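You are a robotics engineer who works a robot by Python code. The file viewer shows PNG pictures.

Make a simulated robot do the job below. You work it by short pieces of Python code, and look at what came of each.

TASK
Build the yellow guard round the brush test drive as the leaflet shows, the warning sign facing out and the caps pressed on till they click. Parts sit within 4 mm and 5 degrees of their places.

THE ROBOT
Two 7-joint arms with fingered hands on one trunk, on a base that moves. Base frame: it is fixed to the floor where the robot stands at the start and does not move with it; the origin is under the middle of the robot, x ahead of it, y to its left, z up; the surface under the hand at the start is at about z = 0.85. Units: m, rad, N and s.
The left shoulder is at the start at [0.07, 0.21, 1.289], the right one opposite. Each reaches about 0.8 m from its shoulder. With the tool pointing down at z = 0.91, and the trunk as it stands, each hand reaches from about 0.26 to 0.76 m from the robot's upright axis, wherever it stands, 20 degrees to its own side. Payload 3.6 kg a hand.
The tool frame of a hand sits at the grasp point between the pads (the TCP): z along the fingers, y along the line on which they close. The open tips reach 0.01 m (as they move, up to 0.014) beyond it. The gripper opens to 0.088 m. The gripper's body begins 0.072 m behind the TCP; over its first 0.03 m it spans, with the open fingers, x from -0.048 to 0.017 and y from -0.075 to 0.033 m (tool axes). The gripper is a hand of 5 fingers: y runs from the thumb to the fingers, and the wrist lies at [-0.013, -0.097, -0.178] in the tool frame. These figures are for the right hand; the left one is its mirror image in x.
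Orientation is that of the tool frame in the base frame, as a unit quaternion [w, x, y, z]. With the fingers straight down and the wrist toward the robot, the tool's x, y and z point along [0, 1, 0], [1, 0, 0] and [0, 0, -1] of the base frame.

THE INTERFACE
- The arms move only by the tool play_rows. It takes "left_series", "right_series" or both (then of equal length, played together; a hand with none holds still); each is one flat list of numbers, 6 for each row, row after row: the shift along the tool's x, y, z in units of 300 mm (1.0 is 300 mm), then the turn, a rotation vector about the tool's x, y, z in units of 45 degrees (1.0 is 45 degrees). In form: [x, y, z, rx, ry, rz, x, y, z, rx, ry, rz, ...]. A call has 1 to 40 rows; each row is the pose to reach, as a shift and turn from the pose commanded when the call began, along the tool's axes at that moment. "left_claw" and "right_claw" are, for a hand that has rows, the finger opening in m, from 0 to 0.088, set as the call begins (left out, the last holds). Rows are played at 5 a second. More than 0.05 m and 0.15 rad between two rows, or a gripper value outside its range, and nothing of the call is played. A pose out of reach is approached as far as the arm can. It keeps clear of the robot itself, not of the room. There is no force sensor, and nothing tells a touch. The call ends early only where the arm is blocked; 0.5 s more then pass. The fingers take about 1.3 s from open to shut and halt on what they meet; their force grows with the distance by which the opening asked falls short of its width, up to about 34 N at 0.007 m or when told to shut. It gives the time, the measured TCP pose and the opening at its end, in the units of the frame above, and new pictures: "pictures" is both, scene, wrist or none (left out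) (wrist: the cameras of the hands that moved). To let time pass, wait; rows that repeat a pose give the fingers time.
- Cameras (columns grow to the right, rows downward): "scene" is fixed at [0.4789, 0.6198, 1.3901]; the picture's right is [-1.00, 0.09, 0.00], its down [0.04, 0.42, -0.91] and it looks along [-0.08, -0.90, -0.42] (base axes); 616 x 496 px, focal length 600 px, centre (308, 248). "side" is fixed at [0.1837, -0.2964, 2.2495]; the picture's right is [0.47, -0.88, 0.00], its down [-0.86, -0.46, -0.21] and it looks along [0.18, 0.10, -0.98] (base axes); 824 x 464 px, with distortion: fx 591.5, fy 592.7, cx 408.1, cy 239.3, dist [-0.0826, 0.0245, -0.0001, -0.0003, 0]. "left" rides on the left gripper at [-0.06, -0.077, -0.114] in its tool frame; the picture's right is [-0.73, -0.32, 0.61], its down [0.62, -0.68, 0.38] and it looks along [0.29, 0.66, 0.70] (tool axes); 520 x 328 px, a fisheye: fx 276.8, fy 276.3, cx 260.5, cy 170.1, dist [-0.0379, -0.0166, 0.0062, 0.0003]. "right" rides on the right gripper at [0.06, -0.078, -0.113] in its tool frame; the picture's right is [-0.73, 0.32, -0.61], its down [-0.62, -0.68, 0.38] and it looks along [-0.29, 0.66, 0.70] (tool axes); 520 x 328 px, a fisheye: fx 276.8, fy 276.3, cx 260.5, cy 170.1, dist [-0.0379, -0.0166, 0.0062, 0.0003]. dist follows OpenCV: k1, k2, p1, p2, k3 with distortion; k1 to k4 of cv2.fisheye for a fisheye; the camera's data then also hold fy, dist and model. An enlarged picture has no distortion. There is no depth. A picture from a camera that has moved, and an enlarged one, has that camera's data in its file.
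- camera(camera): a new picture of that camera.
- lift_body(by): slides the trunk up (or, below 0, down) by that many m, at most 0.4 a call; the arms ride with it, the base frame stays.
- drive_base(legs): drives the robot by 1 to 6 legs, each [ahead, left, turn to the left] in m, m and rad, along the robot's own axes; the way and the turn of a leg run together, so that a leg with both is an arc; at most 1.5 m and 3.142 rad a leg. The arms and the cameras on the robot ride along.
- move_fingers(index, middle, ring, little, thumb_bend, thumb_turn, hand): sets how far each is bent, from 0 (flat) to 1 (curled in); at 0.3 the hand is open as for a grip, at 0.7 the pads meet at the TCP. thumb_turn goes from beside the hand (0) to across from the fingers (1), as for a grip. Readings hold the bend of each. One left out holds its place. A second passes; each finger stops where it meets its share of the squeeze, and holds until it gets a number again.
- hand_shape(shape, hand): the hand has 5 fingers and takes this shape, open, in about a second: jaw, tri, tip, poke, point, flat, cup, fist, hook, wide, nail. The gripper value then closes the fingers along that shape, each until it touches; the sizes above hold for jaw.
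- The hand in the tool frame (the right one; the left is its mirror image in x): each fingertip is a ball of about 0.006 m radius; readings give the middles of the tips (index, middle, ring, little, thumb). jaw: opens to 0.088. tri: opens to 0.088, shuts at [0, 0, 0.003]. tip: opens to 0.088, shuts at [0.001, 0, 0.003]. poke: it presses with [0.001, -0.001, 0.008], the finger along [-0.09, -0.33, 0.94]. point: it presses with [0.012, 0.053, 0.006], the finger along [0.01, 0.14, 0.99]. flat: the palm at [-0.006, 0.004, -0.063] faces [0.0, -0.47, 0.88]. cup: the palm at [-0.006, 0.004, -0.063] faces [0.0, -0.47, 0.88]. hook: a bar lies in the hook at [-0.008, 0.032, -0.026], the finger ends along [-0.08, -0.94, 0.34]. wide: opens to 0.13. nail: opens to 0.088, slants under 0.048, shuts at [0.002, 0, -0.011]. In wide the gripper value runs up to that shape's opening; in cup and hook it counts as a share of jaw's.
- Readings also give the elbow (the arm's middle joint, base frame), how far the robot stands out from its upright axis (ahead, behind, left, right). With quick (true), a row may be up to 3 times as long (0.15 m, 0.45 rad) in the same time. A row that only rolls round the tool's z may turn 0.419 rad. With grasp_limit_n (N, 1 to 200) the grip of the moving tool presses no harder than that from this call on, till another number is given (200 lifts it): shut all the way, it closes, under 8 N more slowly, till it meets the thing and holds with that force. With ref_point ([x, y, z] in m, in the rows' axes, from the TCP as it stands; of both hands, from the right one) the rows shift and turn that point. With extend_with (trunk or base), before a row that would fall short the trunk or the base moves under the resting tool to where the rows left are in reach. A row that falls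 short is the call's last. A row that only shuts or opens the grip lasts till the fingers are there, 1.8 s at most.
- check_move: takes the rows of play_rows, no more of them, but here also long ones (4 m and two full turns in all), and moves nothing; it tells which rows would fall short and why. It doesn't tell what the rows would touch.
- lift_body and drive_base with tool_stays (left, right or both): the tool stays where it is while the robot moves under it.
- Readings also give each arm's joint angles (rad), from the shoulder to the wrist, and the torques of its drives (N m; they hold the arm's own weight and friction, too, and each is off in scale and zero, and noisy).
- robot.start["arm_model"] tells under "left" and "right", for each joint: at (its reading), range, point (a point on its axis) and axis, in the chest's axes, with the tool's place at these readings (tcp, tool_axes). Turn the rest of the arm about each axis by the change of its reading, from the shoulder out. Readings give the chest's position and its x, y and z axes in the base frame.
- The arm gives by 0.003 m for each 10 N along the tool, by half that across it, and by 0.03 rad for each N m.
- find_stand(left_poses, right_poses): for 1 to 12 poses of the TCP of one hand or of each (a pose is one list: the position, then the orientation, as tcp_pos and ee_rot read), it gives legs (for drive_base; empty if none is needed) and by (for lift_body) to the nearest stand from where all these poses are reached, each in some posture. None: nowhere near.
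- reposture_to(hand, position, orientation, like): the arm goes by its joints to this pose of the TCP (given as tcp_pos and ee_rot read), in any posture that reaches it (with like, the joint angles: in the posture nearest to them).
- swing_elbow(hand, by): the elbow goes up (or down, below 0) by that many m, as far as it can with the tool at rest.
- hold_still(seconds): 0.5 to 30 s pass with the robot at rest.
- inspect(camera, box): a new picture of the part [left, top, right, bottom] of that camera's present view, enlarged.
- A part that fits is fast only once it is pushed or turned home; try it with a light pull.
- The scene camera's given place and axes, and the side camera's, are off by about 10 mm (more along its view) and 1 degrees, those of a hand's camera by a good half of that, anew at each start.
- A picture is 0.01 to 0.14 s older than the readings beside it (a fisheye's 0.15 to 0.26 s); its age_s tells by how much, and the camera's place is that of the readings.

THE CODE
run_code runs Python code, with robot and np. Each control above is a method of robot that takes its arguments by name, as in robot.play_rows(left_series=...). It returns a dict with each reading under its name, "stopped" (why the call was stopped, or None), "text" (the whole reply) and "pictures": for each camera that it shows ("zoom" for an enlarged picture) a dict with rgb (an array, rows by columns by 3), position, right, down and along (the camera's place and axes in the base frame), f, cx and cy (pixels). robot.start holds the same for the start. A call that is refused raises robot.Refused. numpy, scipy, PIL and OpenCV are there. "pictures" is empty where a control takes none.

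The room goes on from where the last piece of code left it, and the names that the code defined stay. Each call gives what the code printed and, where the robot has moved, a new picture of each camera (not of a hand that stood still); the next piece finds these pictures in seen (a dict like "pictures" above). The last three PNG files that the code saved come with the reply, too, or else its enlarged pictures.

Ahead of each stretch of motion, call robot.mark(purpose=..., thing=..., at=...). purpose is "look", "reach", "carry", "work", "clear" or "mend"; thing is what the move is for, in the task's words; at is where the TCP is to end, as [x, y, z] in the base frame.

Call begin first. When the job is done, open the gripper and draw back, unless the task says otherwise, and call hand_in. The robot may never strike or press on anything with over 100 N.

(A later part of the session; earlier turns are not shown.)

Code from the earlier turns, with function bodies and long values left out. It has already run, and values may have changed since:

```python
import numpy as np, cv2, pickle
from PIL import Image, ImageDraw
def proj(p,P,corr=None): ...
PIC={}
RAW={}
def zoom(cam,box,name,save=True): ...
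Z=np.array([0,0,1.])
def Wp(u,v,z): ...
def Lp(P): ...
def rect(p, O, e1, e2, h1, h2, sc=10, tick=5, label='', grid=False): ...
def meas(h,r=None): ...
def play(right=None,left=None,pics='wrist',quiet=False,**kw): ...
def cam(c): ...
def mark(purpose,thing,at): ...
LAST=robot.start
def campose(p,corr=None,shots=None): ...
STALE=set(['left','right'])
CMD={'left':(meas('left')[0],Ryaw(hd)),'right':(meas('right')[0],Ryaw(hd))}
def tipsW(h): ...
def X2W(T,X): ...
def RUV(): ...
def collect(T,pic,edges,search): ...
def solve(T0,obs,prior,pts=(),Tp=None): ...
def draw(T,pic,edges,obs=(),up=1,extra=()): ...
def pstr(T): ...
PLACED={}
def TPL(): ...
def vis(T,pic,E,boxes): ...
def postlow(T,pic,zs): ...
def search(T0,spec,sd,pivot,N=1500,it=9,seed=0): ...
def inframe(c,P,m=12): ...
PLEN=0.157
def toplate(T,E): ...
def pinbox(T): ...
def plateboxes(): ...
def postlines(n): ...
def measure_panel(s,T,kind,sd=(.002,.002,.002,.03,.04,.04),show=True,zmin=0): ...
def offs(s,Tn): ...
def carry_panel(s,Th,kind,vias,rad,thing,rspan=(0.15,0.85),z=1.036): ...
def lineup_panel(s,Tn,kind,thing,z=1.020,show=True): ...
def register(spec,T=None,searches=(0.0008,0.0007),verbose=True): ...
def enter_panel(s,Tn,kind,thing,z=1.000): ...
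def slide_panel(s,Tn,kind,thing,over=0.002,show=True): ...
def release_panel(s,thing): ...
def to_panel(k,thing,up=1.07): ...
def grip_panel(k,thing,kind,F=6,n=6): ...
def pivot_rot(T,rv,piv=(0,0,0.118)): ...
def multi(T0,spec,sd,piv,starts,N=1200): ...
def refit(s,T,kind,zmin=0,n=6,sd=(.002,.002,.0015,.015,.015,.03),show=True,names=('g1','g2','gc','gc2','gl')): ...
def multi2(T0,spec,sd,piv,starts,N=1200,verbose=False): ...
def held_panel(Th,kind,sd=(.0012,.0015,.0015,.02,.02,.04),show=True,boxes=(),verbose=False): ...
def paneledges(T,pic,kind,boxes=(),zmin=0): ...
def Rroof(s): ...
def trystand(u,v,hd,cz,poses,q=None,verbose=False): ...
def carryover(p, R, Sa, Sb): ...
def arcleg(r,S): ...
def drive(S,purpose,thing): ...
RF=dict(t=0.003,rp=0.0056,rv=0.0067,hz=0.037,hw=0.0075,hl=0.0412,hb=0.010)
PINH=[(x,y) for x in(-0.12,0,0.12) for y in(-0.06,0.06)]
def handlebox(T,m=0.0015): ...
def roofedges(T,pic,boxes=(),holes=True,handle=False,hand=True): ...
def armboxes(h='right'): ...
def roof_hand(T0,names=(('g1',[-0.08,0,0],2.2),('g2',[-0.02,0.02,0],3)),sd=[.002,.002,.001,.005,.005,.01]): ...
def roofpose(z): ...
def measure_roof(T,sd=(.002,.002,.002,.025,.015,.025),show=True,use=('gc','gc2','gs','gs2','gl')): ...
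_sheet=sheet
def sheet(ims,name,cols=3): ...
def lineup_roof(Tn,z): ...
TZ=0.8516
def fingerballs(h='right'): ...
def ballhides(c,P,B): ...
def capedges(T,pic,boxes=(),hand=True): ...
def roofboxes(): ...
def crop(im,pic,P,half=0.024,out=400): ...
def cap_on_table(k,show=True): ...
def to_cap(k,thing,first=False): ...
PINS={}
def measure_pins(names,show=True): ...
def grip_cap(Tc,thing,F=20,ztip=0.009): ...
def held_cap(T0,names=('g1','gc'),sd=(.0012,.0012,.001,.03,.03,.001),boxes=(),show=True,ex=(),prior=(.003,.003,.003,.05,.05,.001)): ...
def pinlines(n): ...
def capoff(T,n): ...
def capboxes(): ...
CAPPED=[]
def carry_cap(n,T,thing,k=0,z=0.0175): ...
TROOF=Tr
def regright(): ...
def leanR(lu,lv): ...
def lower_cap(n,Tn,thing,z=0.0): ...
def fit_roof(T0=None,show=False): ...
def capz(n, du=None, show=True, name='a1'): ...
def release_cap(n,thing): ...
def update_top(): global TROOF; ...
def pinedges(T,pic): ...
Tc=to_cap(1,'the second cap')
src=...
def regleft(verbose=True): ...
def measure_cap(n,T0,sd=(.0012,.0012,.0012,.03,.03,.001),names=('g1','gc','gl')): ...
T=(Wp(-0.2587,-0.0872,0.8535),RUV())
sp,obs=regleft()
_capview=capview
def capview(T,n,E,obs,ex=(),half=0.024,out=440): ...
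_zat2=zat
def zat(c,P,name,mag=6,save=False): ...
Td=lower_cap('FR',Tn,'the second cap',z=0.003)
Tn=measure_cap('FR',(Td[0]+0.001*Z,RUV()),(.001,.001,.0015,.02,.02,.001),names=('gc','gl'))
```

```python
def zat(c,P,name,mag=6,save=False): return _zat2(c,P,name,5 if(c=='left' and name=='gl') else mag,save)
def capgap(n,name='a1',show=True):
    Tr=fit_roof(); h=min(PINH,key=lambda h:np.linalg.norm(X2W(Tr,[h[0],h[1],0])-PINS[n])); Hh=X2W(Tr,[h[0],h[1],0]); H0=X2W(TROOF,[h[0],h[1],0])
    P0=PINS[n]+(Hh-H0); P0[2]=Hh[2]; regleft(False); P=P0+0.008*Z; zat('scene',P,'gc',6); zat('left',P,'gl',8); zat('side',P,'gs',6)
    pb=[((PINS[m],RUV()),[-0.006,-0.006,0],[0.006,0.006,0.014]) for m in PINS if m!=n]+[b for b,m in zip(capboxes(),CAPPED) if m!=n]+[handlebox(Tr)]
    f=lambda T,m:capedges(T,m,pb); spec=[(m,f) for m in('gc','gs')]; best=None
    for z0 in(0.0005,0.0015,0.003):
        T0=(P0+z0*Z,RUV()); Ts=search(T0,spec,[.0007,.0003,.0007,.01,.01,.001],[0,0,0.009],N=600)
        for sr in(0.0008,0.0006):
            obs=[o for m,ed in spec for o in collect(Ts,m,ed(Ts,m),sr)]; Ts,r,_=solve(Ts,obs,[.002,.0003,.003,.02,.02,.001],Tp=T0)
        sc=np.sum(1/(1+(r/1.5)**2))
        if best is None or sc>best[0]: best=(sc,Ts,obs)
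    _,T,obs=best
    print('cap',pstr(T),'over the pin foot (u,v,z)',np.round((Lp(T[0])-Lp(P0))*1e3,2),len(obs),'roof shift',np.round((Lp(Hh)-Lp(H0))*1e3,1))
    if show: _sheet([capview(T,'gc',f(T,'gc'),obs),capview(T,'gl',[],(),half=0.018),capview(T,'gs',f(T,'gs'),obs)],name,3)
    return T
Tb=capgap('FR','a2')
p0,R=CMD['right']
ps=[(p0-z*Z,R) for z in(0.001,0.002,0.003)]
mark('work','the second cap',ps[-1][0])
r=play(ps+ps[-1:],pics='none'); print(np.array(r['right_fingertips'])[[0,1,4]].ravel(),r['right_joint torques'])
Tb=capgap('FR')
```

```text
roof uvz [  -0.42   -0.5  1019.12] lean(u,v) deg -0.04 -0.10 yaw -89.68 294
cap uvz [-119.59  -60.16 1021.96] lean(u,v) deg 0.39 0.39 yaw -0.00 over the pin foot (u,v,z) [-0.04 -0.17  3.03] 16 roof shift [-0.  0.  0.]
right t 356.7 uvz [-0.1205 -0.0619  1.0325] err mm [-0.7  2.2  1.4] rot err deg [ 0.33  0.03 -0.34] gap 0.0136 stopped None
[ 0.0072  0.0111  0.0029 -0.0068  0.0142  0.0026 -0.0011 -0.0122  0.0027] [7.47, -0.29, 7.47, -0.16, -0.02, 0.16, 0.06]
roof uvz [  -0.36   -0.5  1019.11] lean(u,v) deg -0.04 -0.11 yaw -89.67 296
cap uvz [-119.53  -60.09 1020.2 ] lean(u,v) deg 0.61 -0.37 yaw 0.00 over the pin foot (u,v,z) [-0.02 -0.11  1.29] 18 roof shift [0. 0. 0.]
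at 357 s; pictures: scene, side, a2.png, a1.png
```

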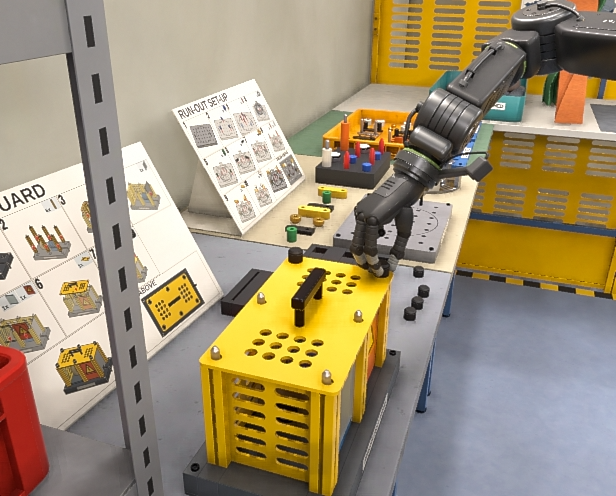

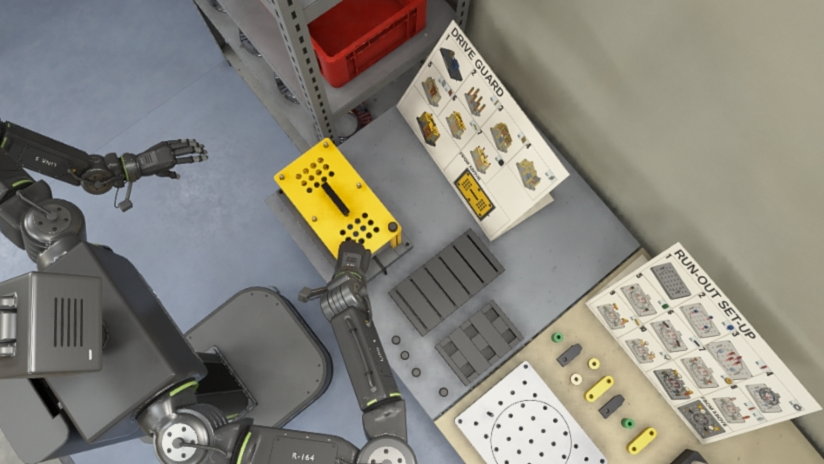

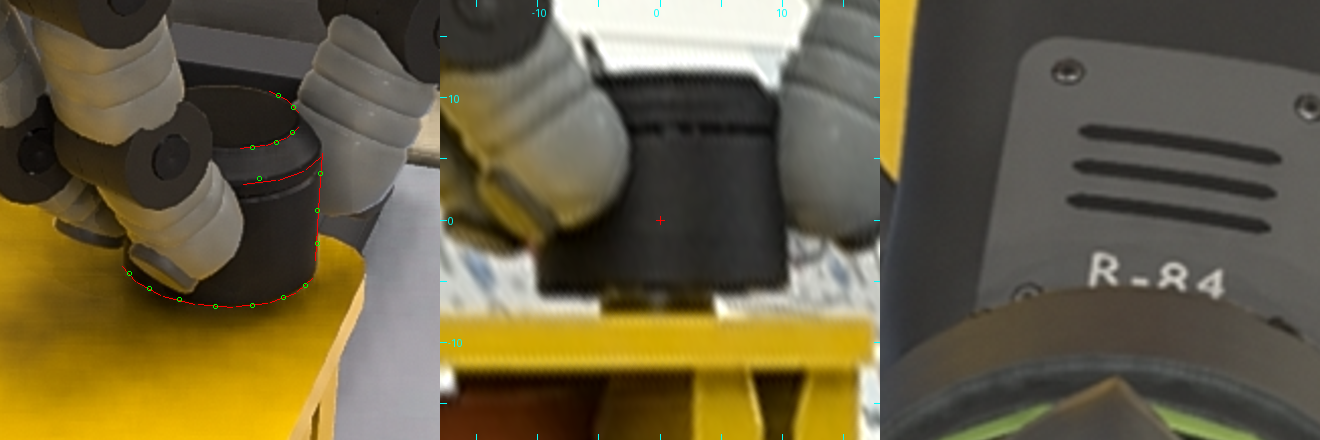

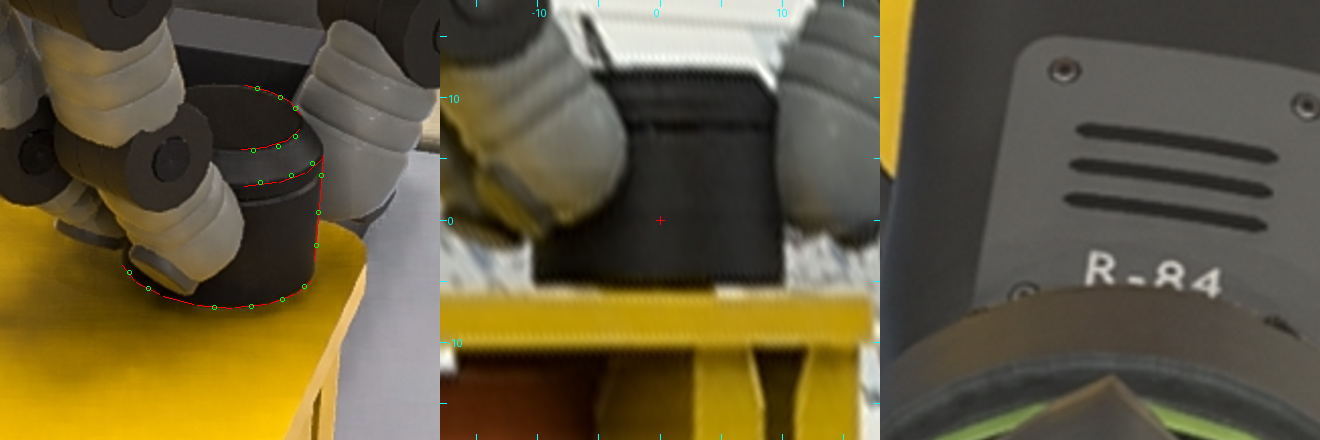

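```python
p0,R=CMD['right']
ps=[(p0-z*Z,R) for z in(0.0005,0.002,0.004,0.006)]
mark('work','the second cap',ps[-1][0])
r=play(ps+ps[-1:],pics='none',right_claw=0.0,grasp_limit_n=20); print(np.array(r['right_fingertips'])[[0,1,4]].ravel(),r['right_joint torques'])
Tb=capgap('FR')
```

```text
right t 358.1 uvz [-0.1181 -0.0613  1.0304] err mm [1.7 2.8 5.3] rot err deg [ 0.06  0.21 -0.35] gap 0.013 stopped None
[ 0.0066  0.0102  0.0032 -0.0074  0.0131  0.0023  0.0002 -0.011   0.0017] [4.38, -0.15, 1.31, -0.4, 0.38, -0.81, -0.1]
roof uvz [  -0.28   -0.49 1019.13] lean(u,v) deg -0.03 -0.10 yaw -89.67 295
cap uvz [-119.43  -60.06 1020.03] lean(u,v) deg 1.24 -0.55 yaw 0.01 over the pin foot (u,v,z) [-0.01 -0.09  1.07] 14 roof shift [0.1 0.  0. ]
at 358 s; pictures: scene, side, a1.png
```

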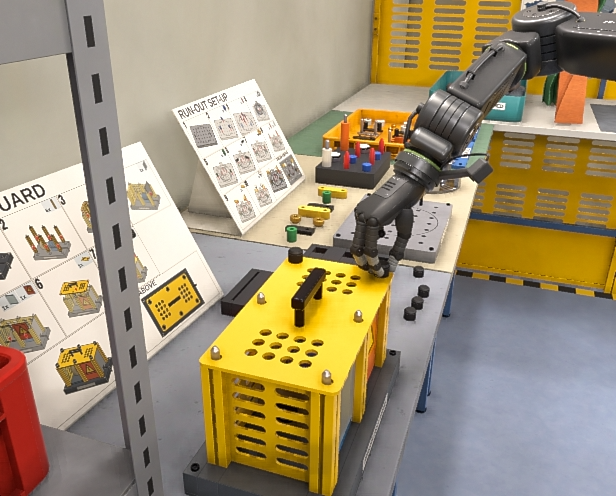

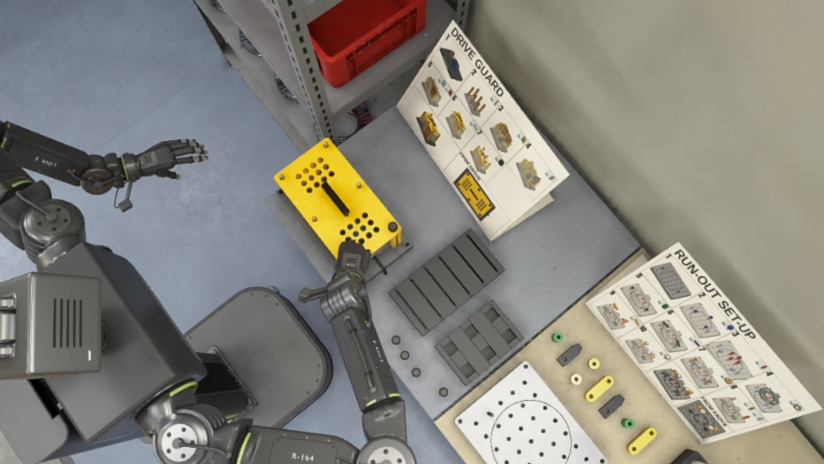

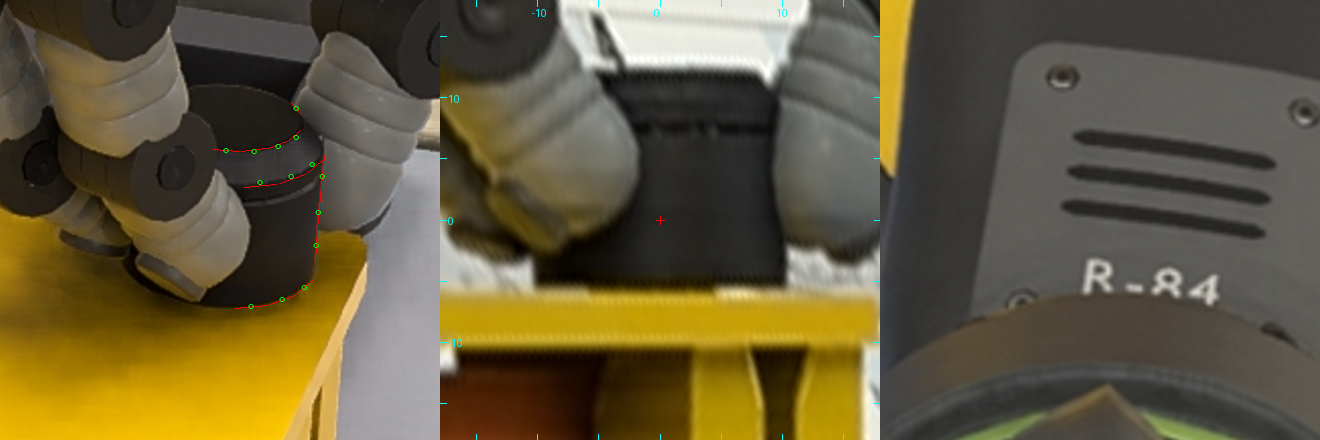

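```python
p0,R=CMD['right']
ps=[(p0+z*Z,R) for z in(0.003,0.0058,0.007,0.008,0.0092,0.0104,0.0112)]
mark('work','the second cap',ps[-1][0])
r=play(ps+ps[-1:],pics='none',right_claw=0.0,grasp_limit_n=4.5); print(np.array(r['right_fingertips'])[[0,1,4]].ravel(),r['right_joint torques'])
Tb=capgap('FR')
```

```text
right t 360.0 uvz [-0.1191 -0.0623  1.0358] err mm [ 0.7  1.8 -0.5] rot err deg [ 0.33  0.03 -0.43] gap 0.0127 stopped None
[ 0.0079  0.0129  0.004  -0.0083  0.0136  0.0041  0.0011 -0.0127  0.002 ] [10.3, 0.44, 10.81, 1.1, -0.06, 1.06, 0.09]
roof uvz [  -0.57   -0.28 1019.9 ] lean(u,v) deg 0.03 0.41 yaw -89.60 302
cap uvz [-119.81  -60.08 1021.45] lean(u,v) deg 1.19 -0.82 yaw 0.01 over the pin foot (u,v,z) [-0.02 -0.47  1.07] 22 roof shift [-0.2  0.4  1.5]
at 360 s; pictures: scene, right, side, a1.png
```

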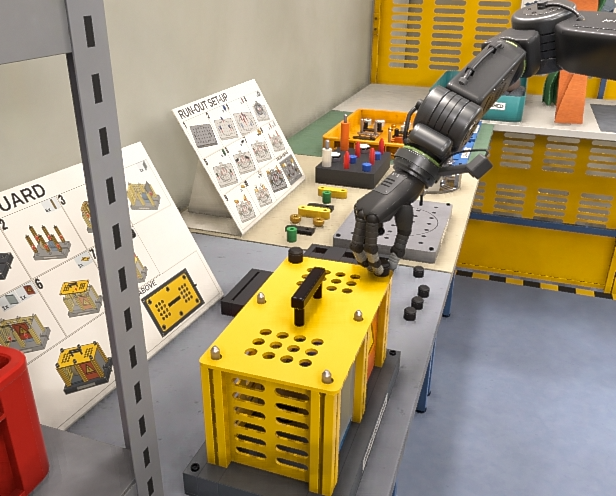

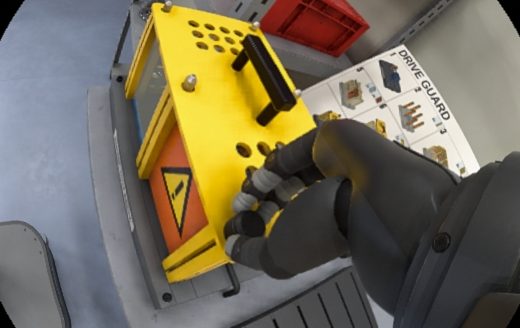

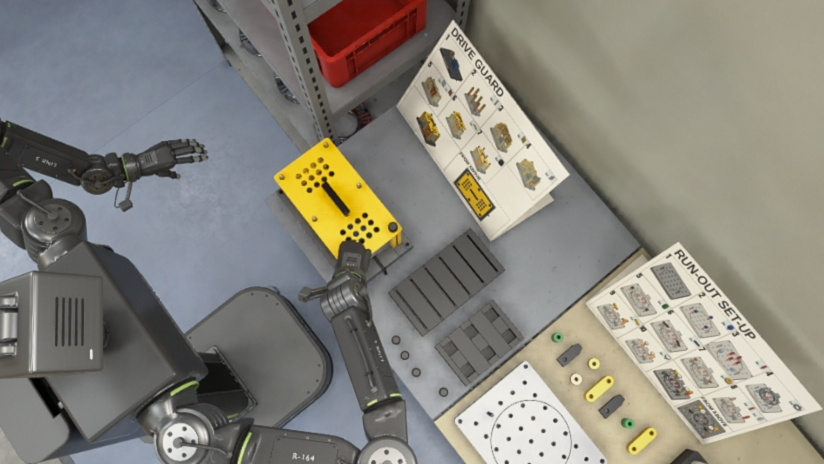

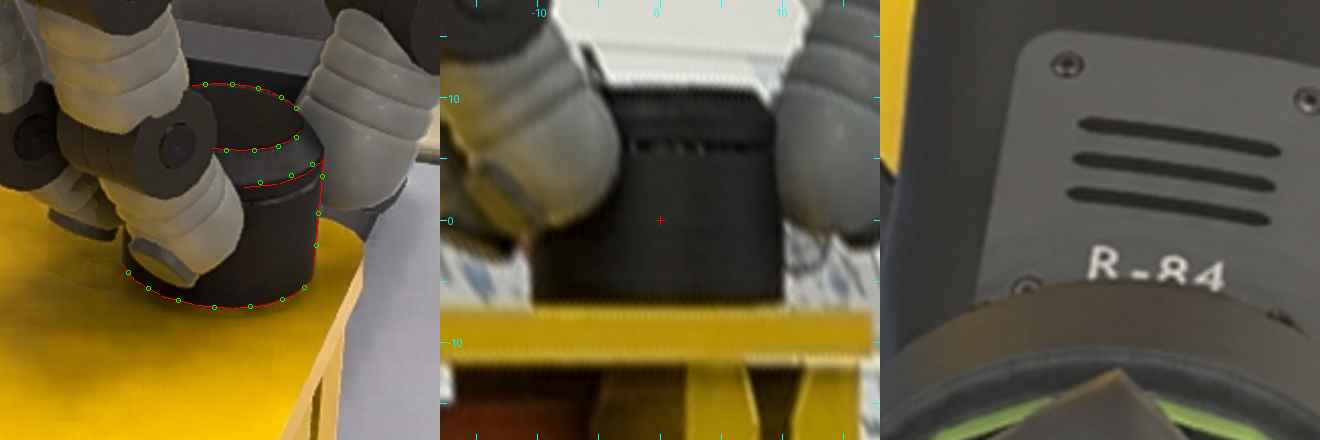

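```python
def release_cap(n,thing,down=0.003):
    p,R=CMD['right']; mark('clear',thing,p-down*Z)
    if down: r=play([(p-0.5*down*Z,R),(p-down*Z,R)],pics='none',quiet=True)
    p,R=CMD['right']
    r=play([(p,R)],pics='none',right_claw=0.032,quiet=True); print('gap',r['right_finger_gap'])
    if n not in CAPPED: CAPPED.append(n)
release_cap('FR','the second cap')
Tc=to_cap(2,'the third cap')
def update_top(show=False):
    global TROOF
    TROOF=fit_roof(); measure_pins([n for n in PINS if n not in CAPPED],show)
    for n in PINS: PINS[n][2]=1.019
update_top(); Tb=capgap('FR','a3')
```

```text
gap 0.0307
right t 365.5 uvz [-0.3003 -0.0777  0.8841] err mm [ 2.1 -0.2 -1. ] rot err deg [ 0.11  0.02 -0.29] gap 0.0309 stopped None
14 [1.4, 1.232, -2.149, 1.913, 1.087, -0.265, 0.164]
  fit n 24 med 0.99 out 4 sd mm [0.18 0.05 0.29] deg [0.11 0.11 0.11]
cap by hand camera uvz [-303.43  -78.06  852.03] lean(u,v) deg 0.03 0.02 yaw -0.00
tips in cap frame (u,v,z) [ 23.1  11.1  27.7  13.2  21.9  28.3 -12.6 -16.3  28.7]
roof uvz [  -0.44   -0.14 1019.13] lean(u,v) deg -0.05 -0.09 yaw -89.51 351
BL [ 120.1   59.8 1019. ] 10; BM [   0.3   60.2 1019. ] 9; FL [ 119.9  -60.1 1019. ] 9; FM [  -0.1  -60.  1019. ] 8; 
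roof uvz [  -0.44   -0.14 1019.13] lean(u,v) deg -0.05 -0.08 yaw -89.51 353
cap uvz [-119.86  -59.7  1019.97] lean(u,v) deg -0.12 0.20 yaw 0.00 over the pin foot (u,v,z) [-0.32  0.31  1.02] 67 roof shift [-0.  0.  0.]
at 366 s; pictures: scene, right, side, a1.png, a3.png
```

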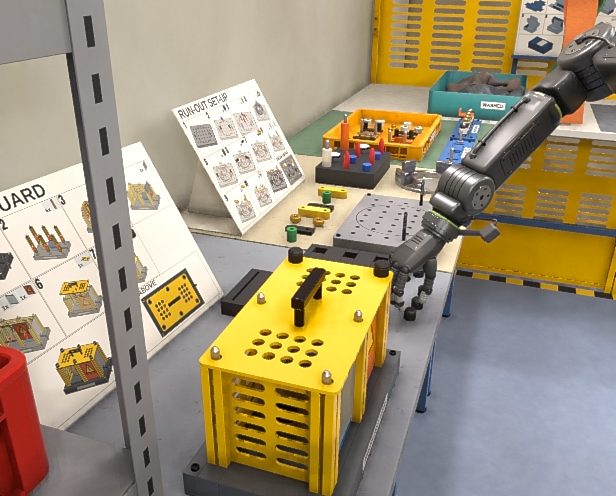

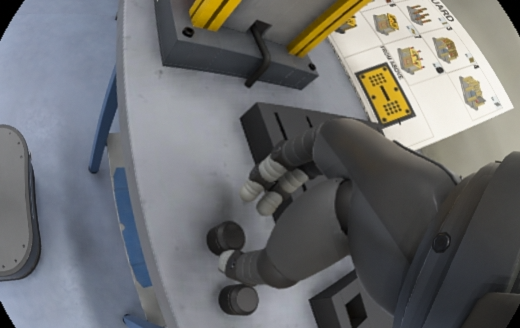

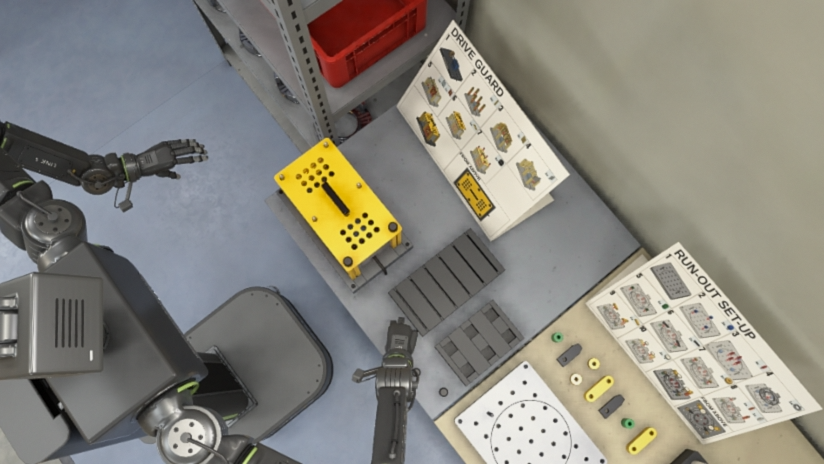

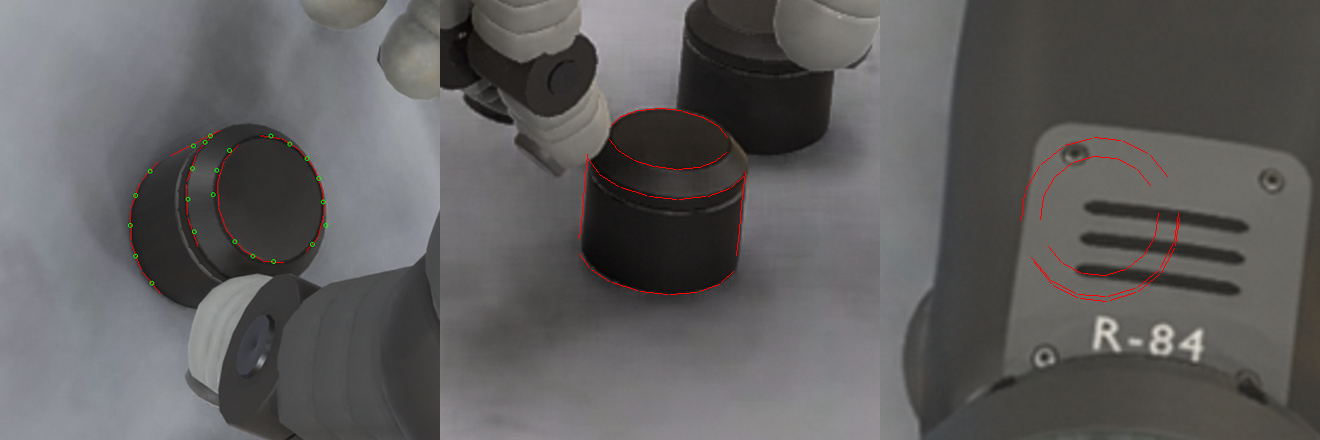

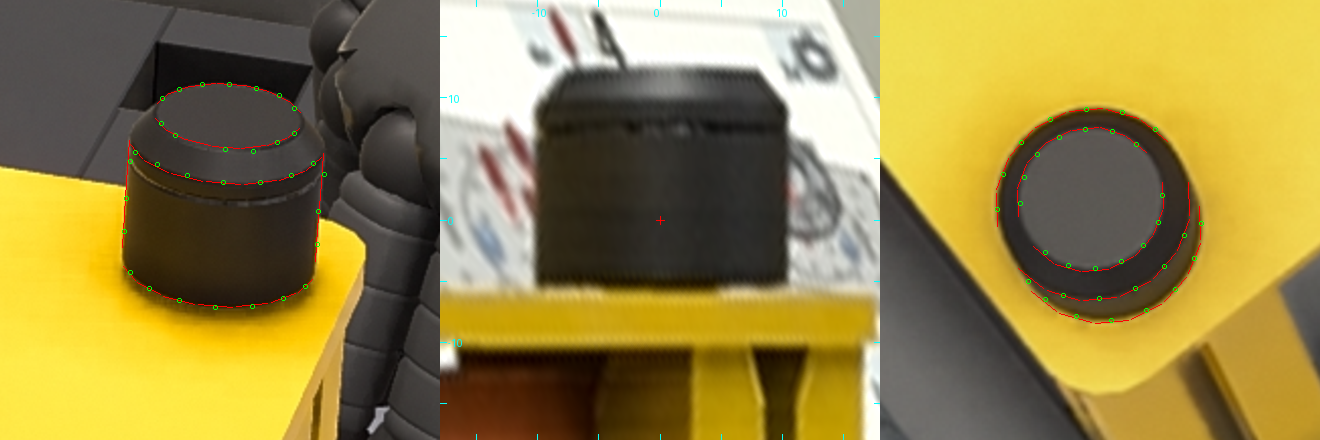

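```python
def pick_and_carry(Tc,n,thing,k):
    T=grip_cap(Tc,thing,F=10,ztip=0.0100)
    if T is None or not(0.009<LAST['right_finger_gap']<0.019): print('CHECK GRIP'); return
    t=tipsW('right'); R=meas('right')[1]; mid=((t[0]+t[1])/2+t[4])/2+0.0008*R[:,1]
    P=0.5*(T[0]+mid); P[2]=0.5*(T[0][2]+TZ+0.0005)
    _sheet([Image.open('a1.png')],'a3',1)
    return carry_cap(n,(P,RUV()),thing,k=k)
Tn=pick_and_carry(Tc,'BM','the third cap',1)
```

```text
right t 367.0 uvz [-0.3058 -0.0781  0.8655] err mm [-0.1  0.1 -1. ] rot err deg [ 0.11  0.02 -0.29] gap 0.0309 stopped None
right t 368.9 uvz [-0.3057 -0.0781  0.8658] err mm [-0.   0.1 -0.7] rot err deg [ 0.11  0.02 -0.29] gap 0.0121 stopped None
[ 0.0085  0.0123  0.003  -0.0061  0.0122  0.0026 -0.0008 -0.014   0.0028]
  fit n 38 med 1.07 out 5 sd mm [0.1  0.07 0.09] deg [0.32 0.31 0.06]
cap uvz [-303.88  -80.01  852.45] lean(u,v) deg -0.88 0.87 yaw 0.01
tips in cap frame (u,v,z) [ 12.8   4.6  10.3   2.4  14.8  10.7 -12.3  -7.5  10.6]
right t 373.4 uvz [-0.0011  0.0631  1.0495] err mm [-0.9  2.8 -0.5] rot err deg [ 0.11  0.02 -0.29] gap 0.0125 stopped None
18 [ 0.0086  0.013   0.0023 -0.0082  0.0116  0.0027  0.     -0.013   0.0015] [12.48, 0.47, 9.45, -0.65, -0.01, 0.55, 0.03]
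  reg left 72 of 72 mm [-1.2  0.4 -1.3] deg [-0.05 -0.15  0.01] med 0.26
  reg right 155 of 156 mm [-0.1 -0.1  0.2] deg [ 0.05  0.06 -0.13] med 0.69
  fit n 44 med 1.24 out 9 sd mm [0.09 0.08 0.05] deg [0.28 0.32 0.06]
cap uvz [   1.94   62.17 1038.15] lean(u,v) deg 2.08 0.32 yaw -0.01
tips in cap frame (u,v,z) [ 12.3   4.1   9.1  -0.7  14.9   8.6 -12.2  -8.3   9.9]
  cap bottom minus pin foot (u,v,z) mm [ 1.59  1.98 19.15]  top [ 2.23  2.08 36.84]
at 373 s; pictures: scene, right, side, a3.png, a1.png
```

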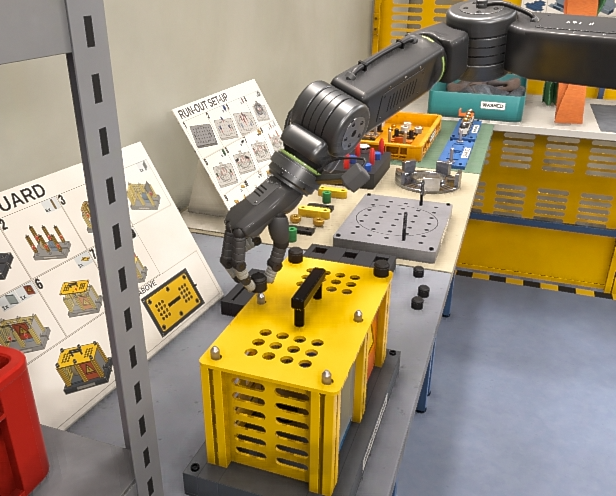

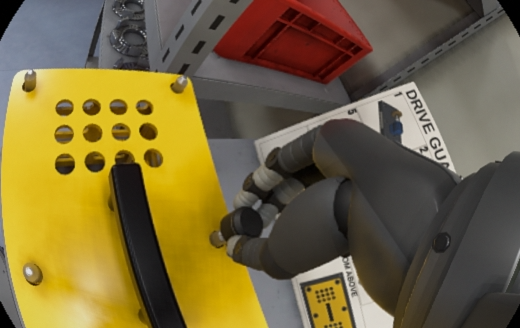

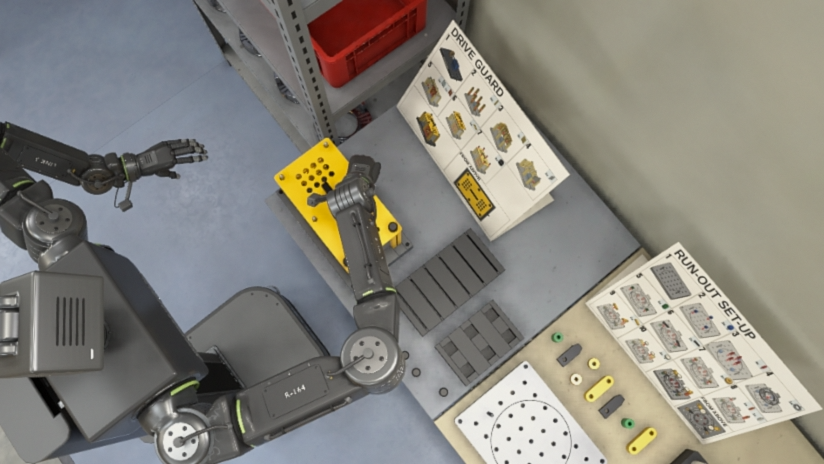

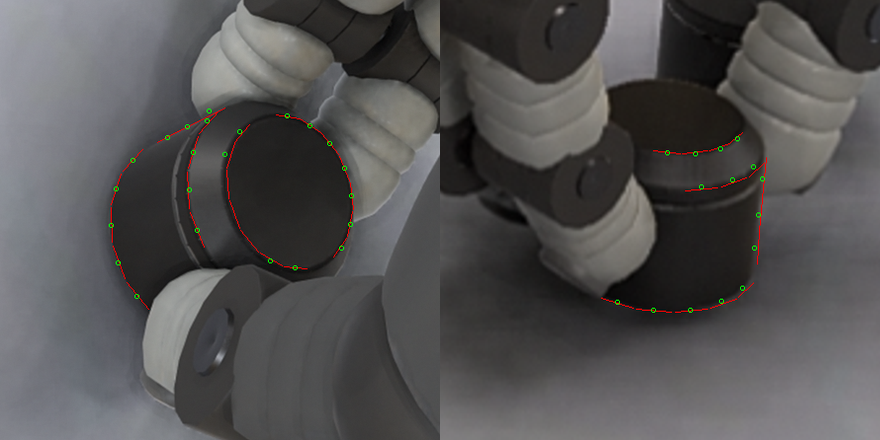

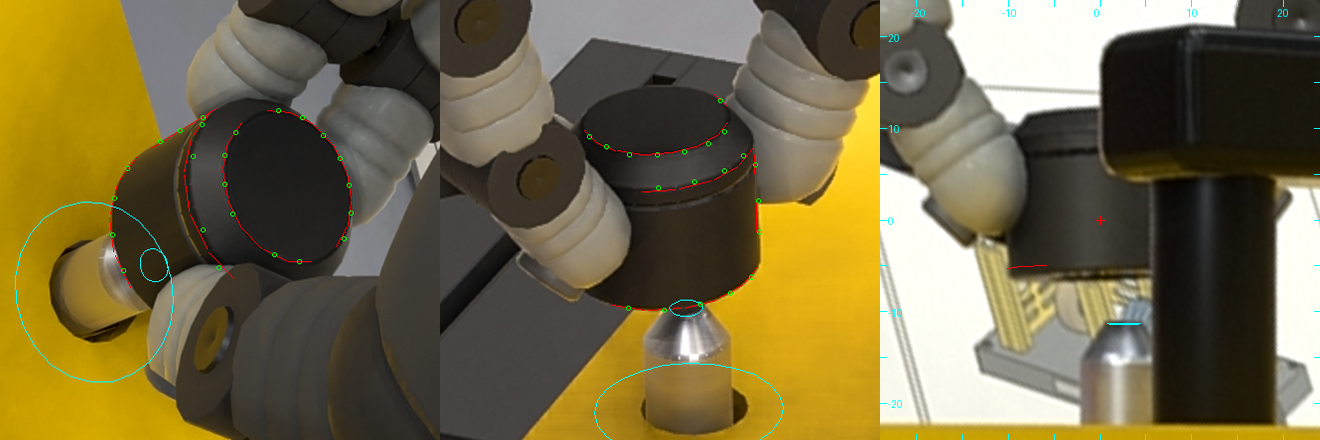

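```python
Td=lower_cap('BM',Tn,'the third cap',z=0.002)
Tb=capgap('BM')
```

```text
right t 375.6 uvz [-0.002   0.0597  1.0312] err mm [ 0.1  1.5 -1.6] rot err deg [ 0.39  0.04 -0.28] gap 0.0126 stopped None
[ 0.0073  0.0128  0.003  -0.0082  0.0106  0.0023  0.0005 -0.0129  0.0023] [11.27, 0.41, 7.9, -0.74, 0.06, 0.17, -0.04]
roof uvz [  -0.71   -0.4  1019.09] lean(u,v) deg -0.02 -0.01 yaw -89.64 172
cap uvz [  -0.09   59.32 1021.19] lean(u,v) deg 0.12 -0.92 yaw 0.00 over the pin foot (u,v,z) [-0.03 -0.6   2.09] 18 roof shift [-0.4 -0.3 -0.1]
at 376 s; pictures: scene, right, side, a1.png
```

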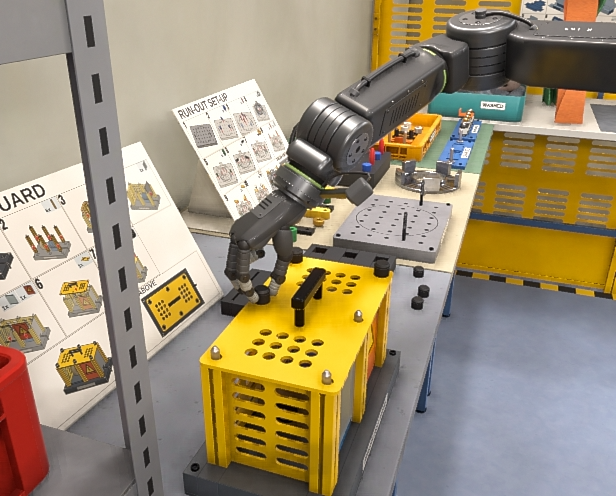

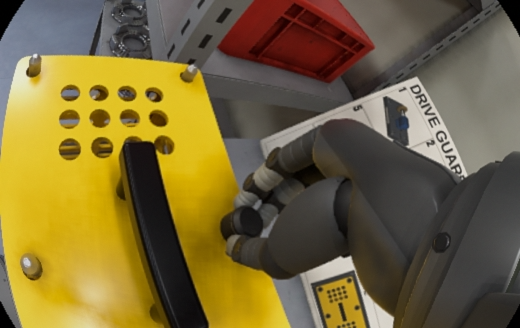

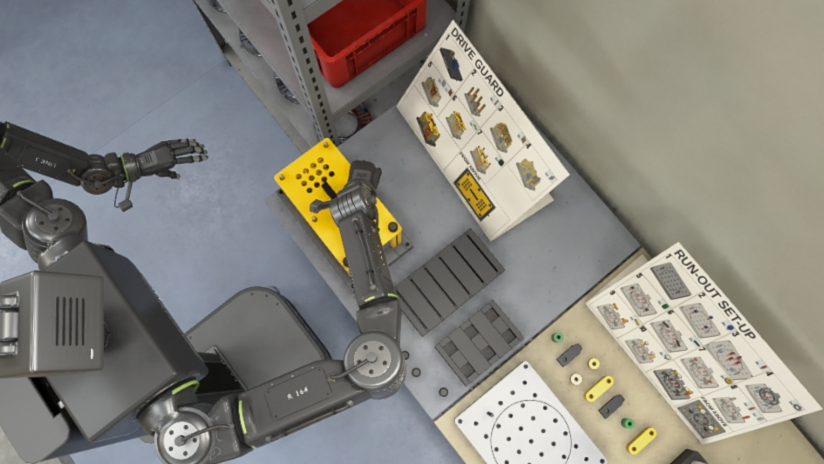

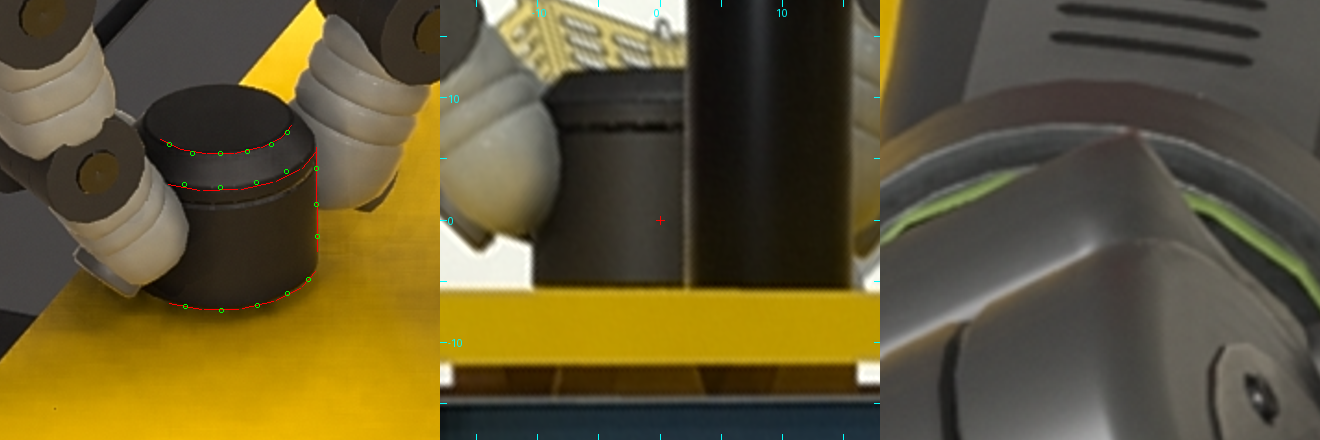

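```python
def press_pull(n,Tb,thing):
    p0,R=CMD['right']; s=p0-(Tb[0][2]-1.020)*Z
    ps=[(s-z*Z,R) for z in(0.0005,0.0025,0.005,0.007)]
    mark('work',thing,ps[-1][0])
    r=play(ps+ps[-1:],pics='none',right_claw=0.0,grasp_limit_n=20); print(np.array(r['right_fingertips'])[[0,1,4]].ravel(),r['right_joint torques'])
    T1=capgap(n,'a2')
    if T1[0][2]>1.0208: print('NOT SEATED'); return T1
    ps=[(s+z*Z,R) for z in(-0.004,-0.0012,0.0003,0.0016,0.003,0.0042)]
    mark('work',thing,ps[-1][0])
    r=play(ps+ps[-1:],pics='none',right_claw=0.0,grasp_limit_n=4.5); print(np.array(r['right_fingertips'])[[0,1,4]].ravel(),r['right_joint torques'])
    return capgap(n)
Tb=press_pull('BM',Tb,'the third cap')
```

```text
right t 376.9 uvz [-0.0022  0.0608  1.0309] err mm [-0.   2.6  6.3] rot err deg [-0.01  0.31 -0.29] gap 0.0107 stopped None
[ 0.0075  0.013   0.0026 -0.0093  0.0105  0.0032  0.     -0.0121  0.0023] [6.52, -0.53, 1.57, -0.42, 0.42, -0.98, -0.15]
roof uvz [  -0.52   -0.18 1019.04] lean(u,v) deg -0.04 -0.05 yaw -89.53 181
cap uvz [   0.23   60.31 1019.85] lean(u,v) deg 0.82 -1.28 yaw 0.01 over the pin foot (u,v,z) [-0.02  0.17  0.77] 19 roof shift [-0.1 -0.  -0.1]
right t 378.7 uvz [-0.0025  0.0618  1.0336] err mm [-0.4  3.6 -2.2] rot err deg [ 0.39  0.04 -0.37] gap 0.0111 stopped None
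[ 0.008   0.0138  0.0041 -0.0066  0.0107  0.0047 -0.0006 -0.0135  0.0031] [14.73, 0.09, 12.88, -1.14, -0.26, 1.43, 0.13]
roof uvz [  -0.86   -0.01 1019.27] lean(u,v) deg -0.03 -0.26 yaw -89.73 174
cap uvz [  -0.36   60.31 1020.35] lean(u,v) deg 0.75 -0.92 yaw 0.01 over the pin foot (u,v,z) [-0.05 -0.02  0.8 ] 25 roof shift [-0.7  0.1  0.3]
at 379 s; pictures: scene, side, a2.png, a1.png
```

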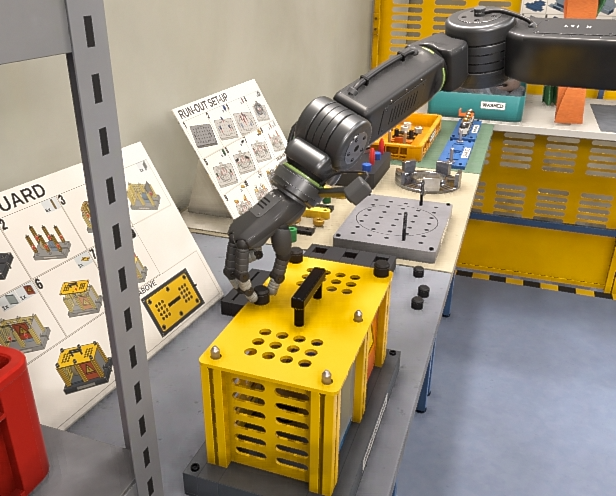

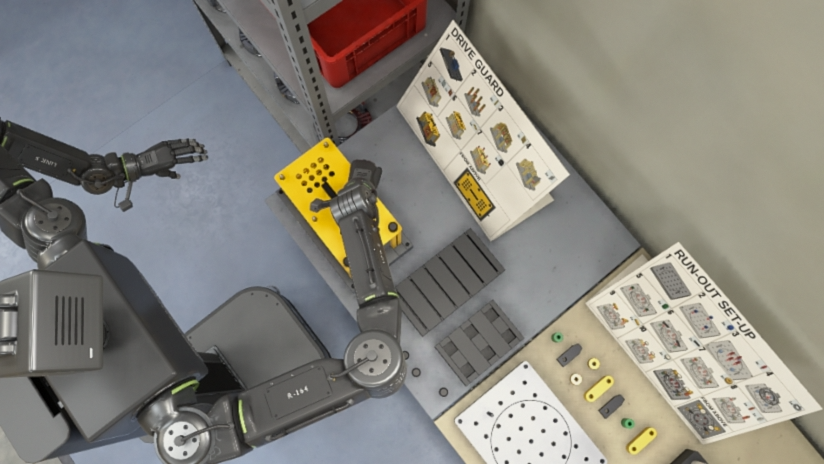

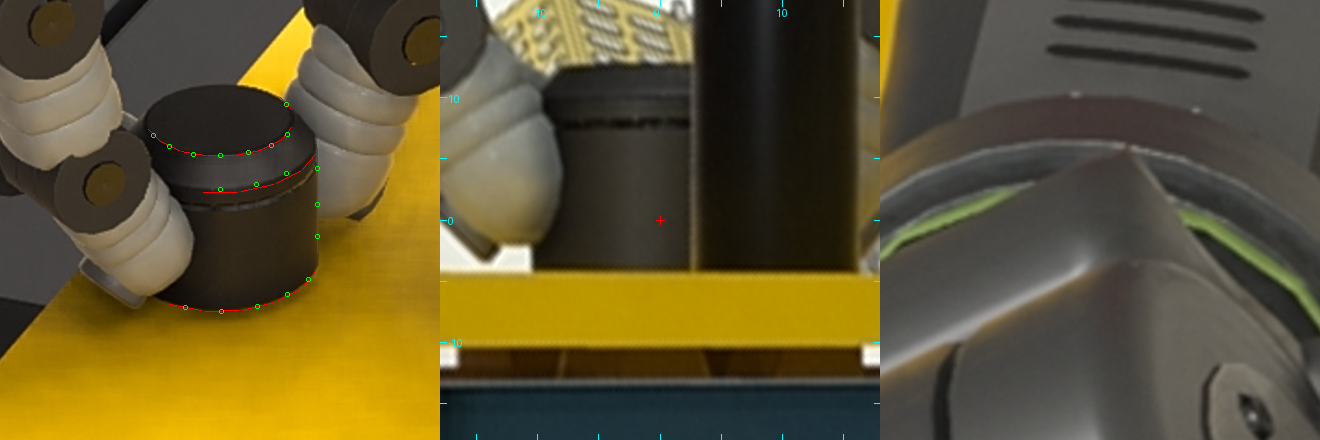

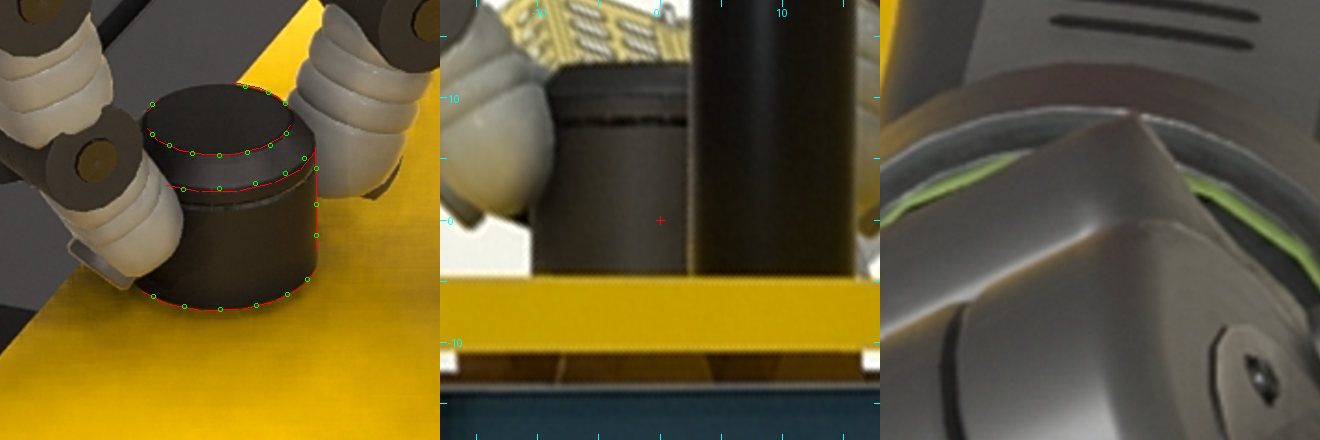

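```python
release_cap('BM','the third cap',down=0.002)
Tc=to_cap(3,'the fourth cap')
update_top(); Tb=capgap('BM','a3')
```

```text
gap 0.0298
right t 385.6 uvz [-0.3446 -0.0815  0.8851] err mm [-2.1  1.5  0. ] rot err deg [ 0.23  0.04 -0.48] gap 0.0294 stopped None
18 [1.405, 1.323, -2.138, 1.864, 1.522, -0.264, -0.325]
  fit n 29 med 1.02 out 4 sd mm [0.17 0.04 0.27] deg [0.11 0.11 0.11]
cap by hand camera uvz [-342.95  -83.64  854.21] lean(u,v) deg 0.05 0.02 yaw -0.00
tips in cap frame (u,v,z) [ 19.3  12.8  27.2   8.6  22.2  27.  -16.1 -12.8  28.5]
roof uvz [  -0.53    0.04 1019.14] lean(u,v) deg -0.04 -0.09 yaw -89.64 350
BL [ 120.    59.8 1019. ] 10; FL [ 120.   -60.1 1019. ] 9; FM [  -0.1  -60.  1019. ] 8; 
roof uvz [  -0.53    0.04 1019.13] lean(u,v) deg -0.05 -0.10 yaw -89.64 352
cap uvz [   0.22   59.72 1019.92] lean(u,v) deg -0.27 0.20 yaw 0.00 over the pin foot (u,v,z) [-0.13 -0.48  0.68] 69 roof shift [0. 0. 0.]
at 386 s; pictures: scene, right, side, a1.png, a3.png
```

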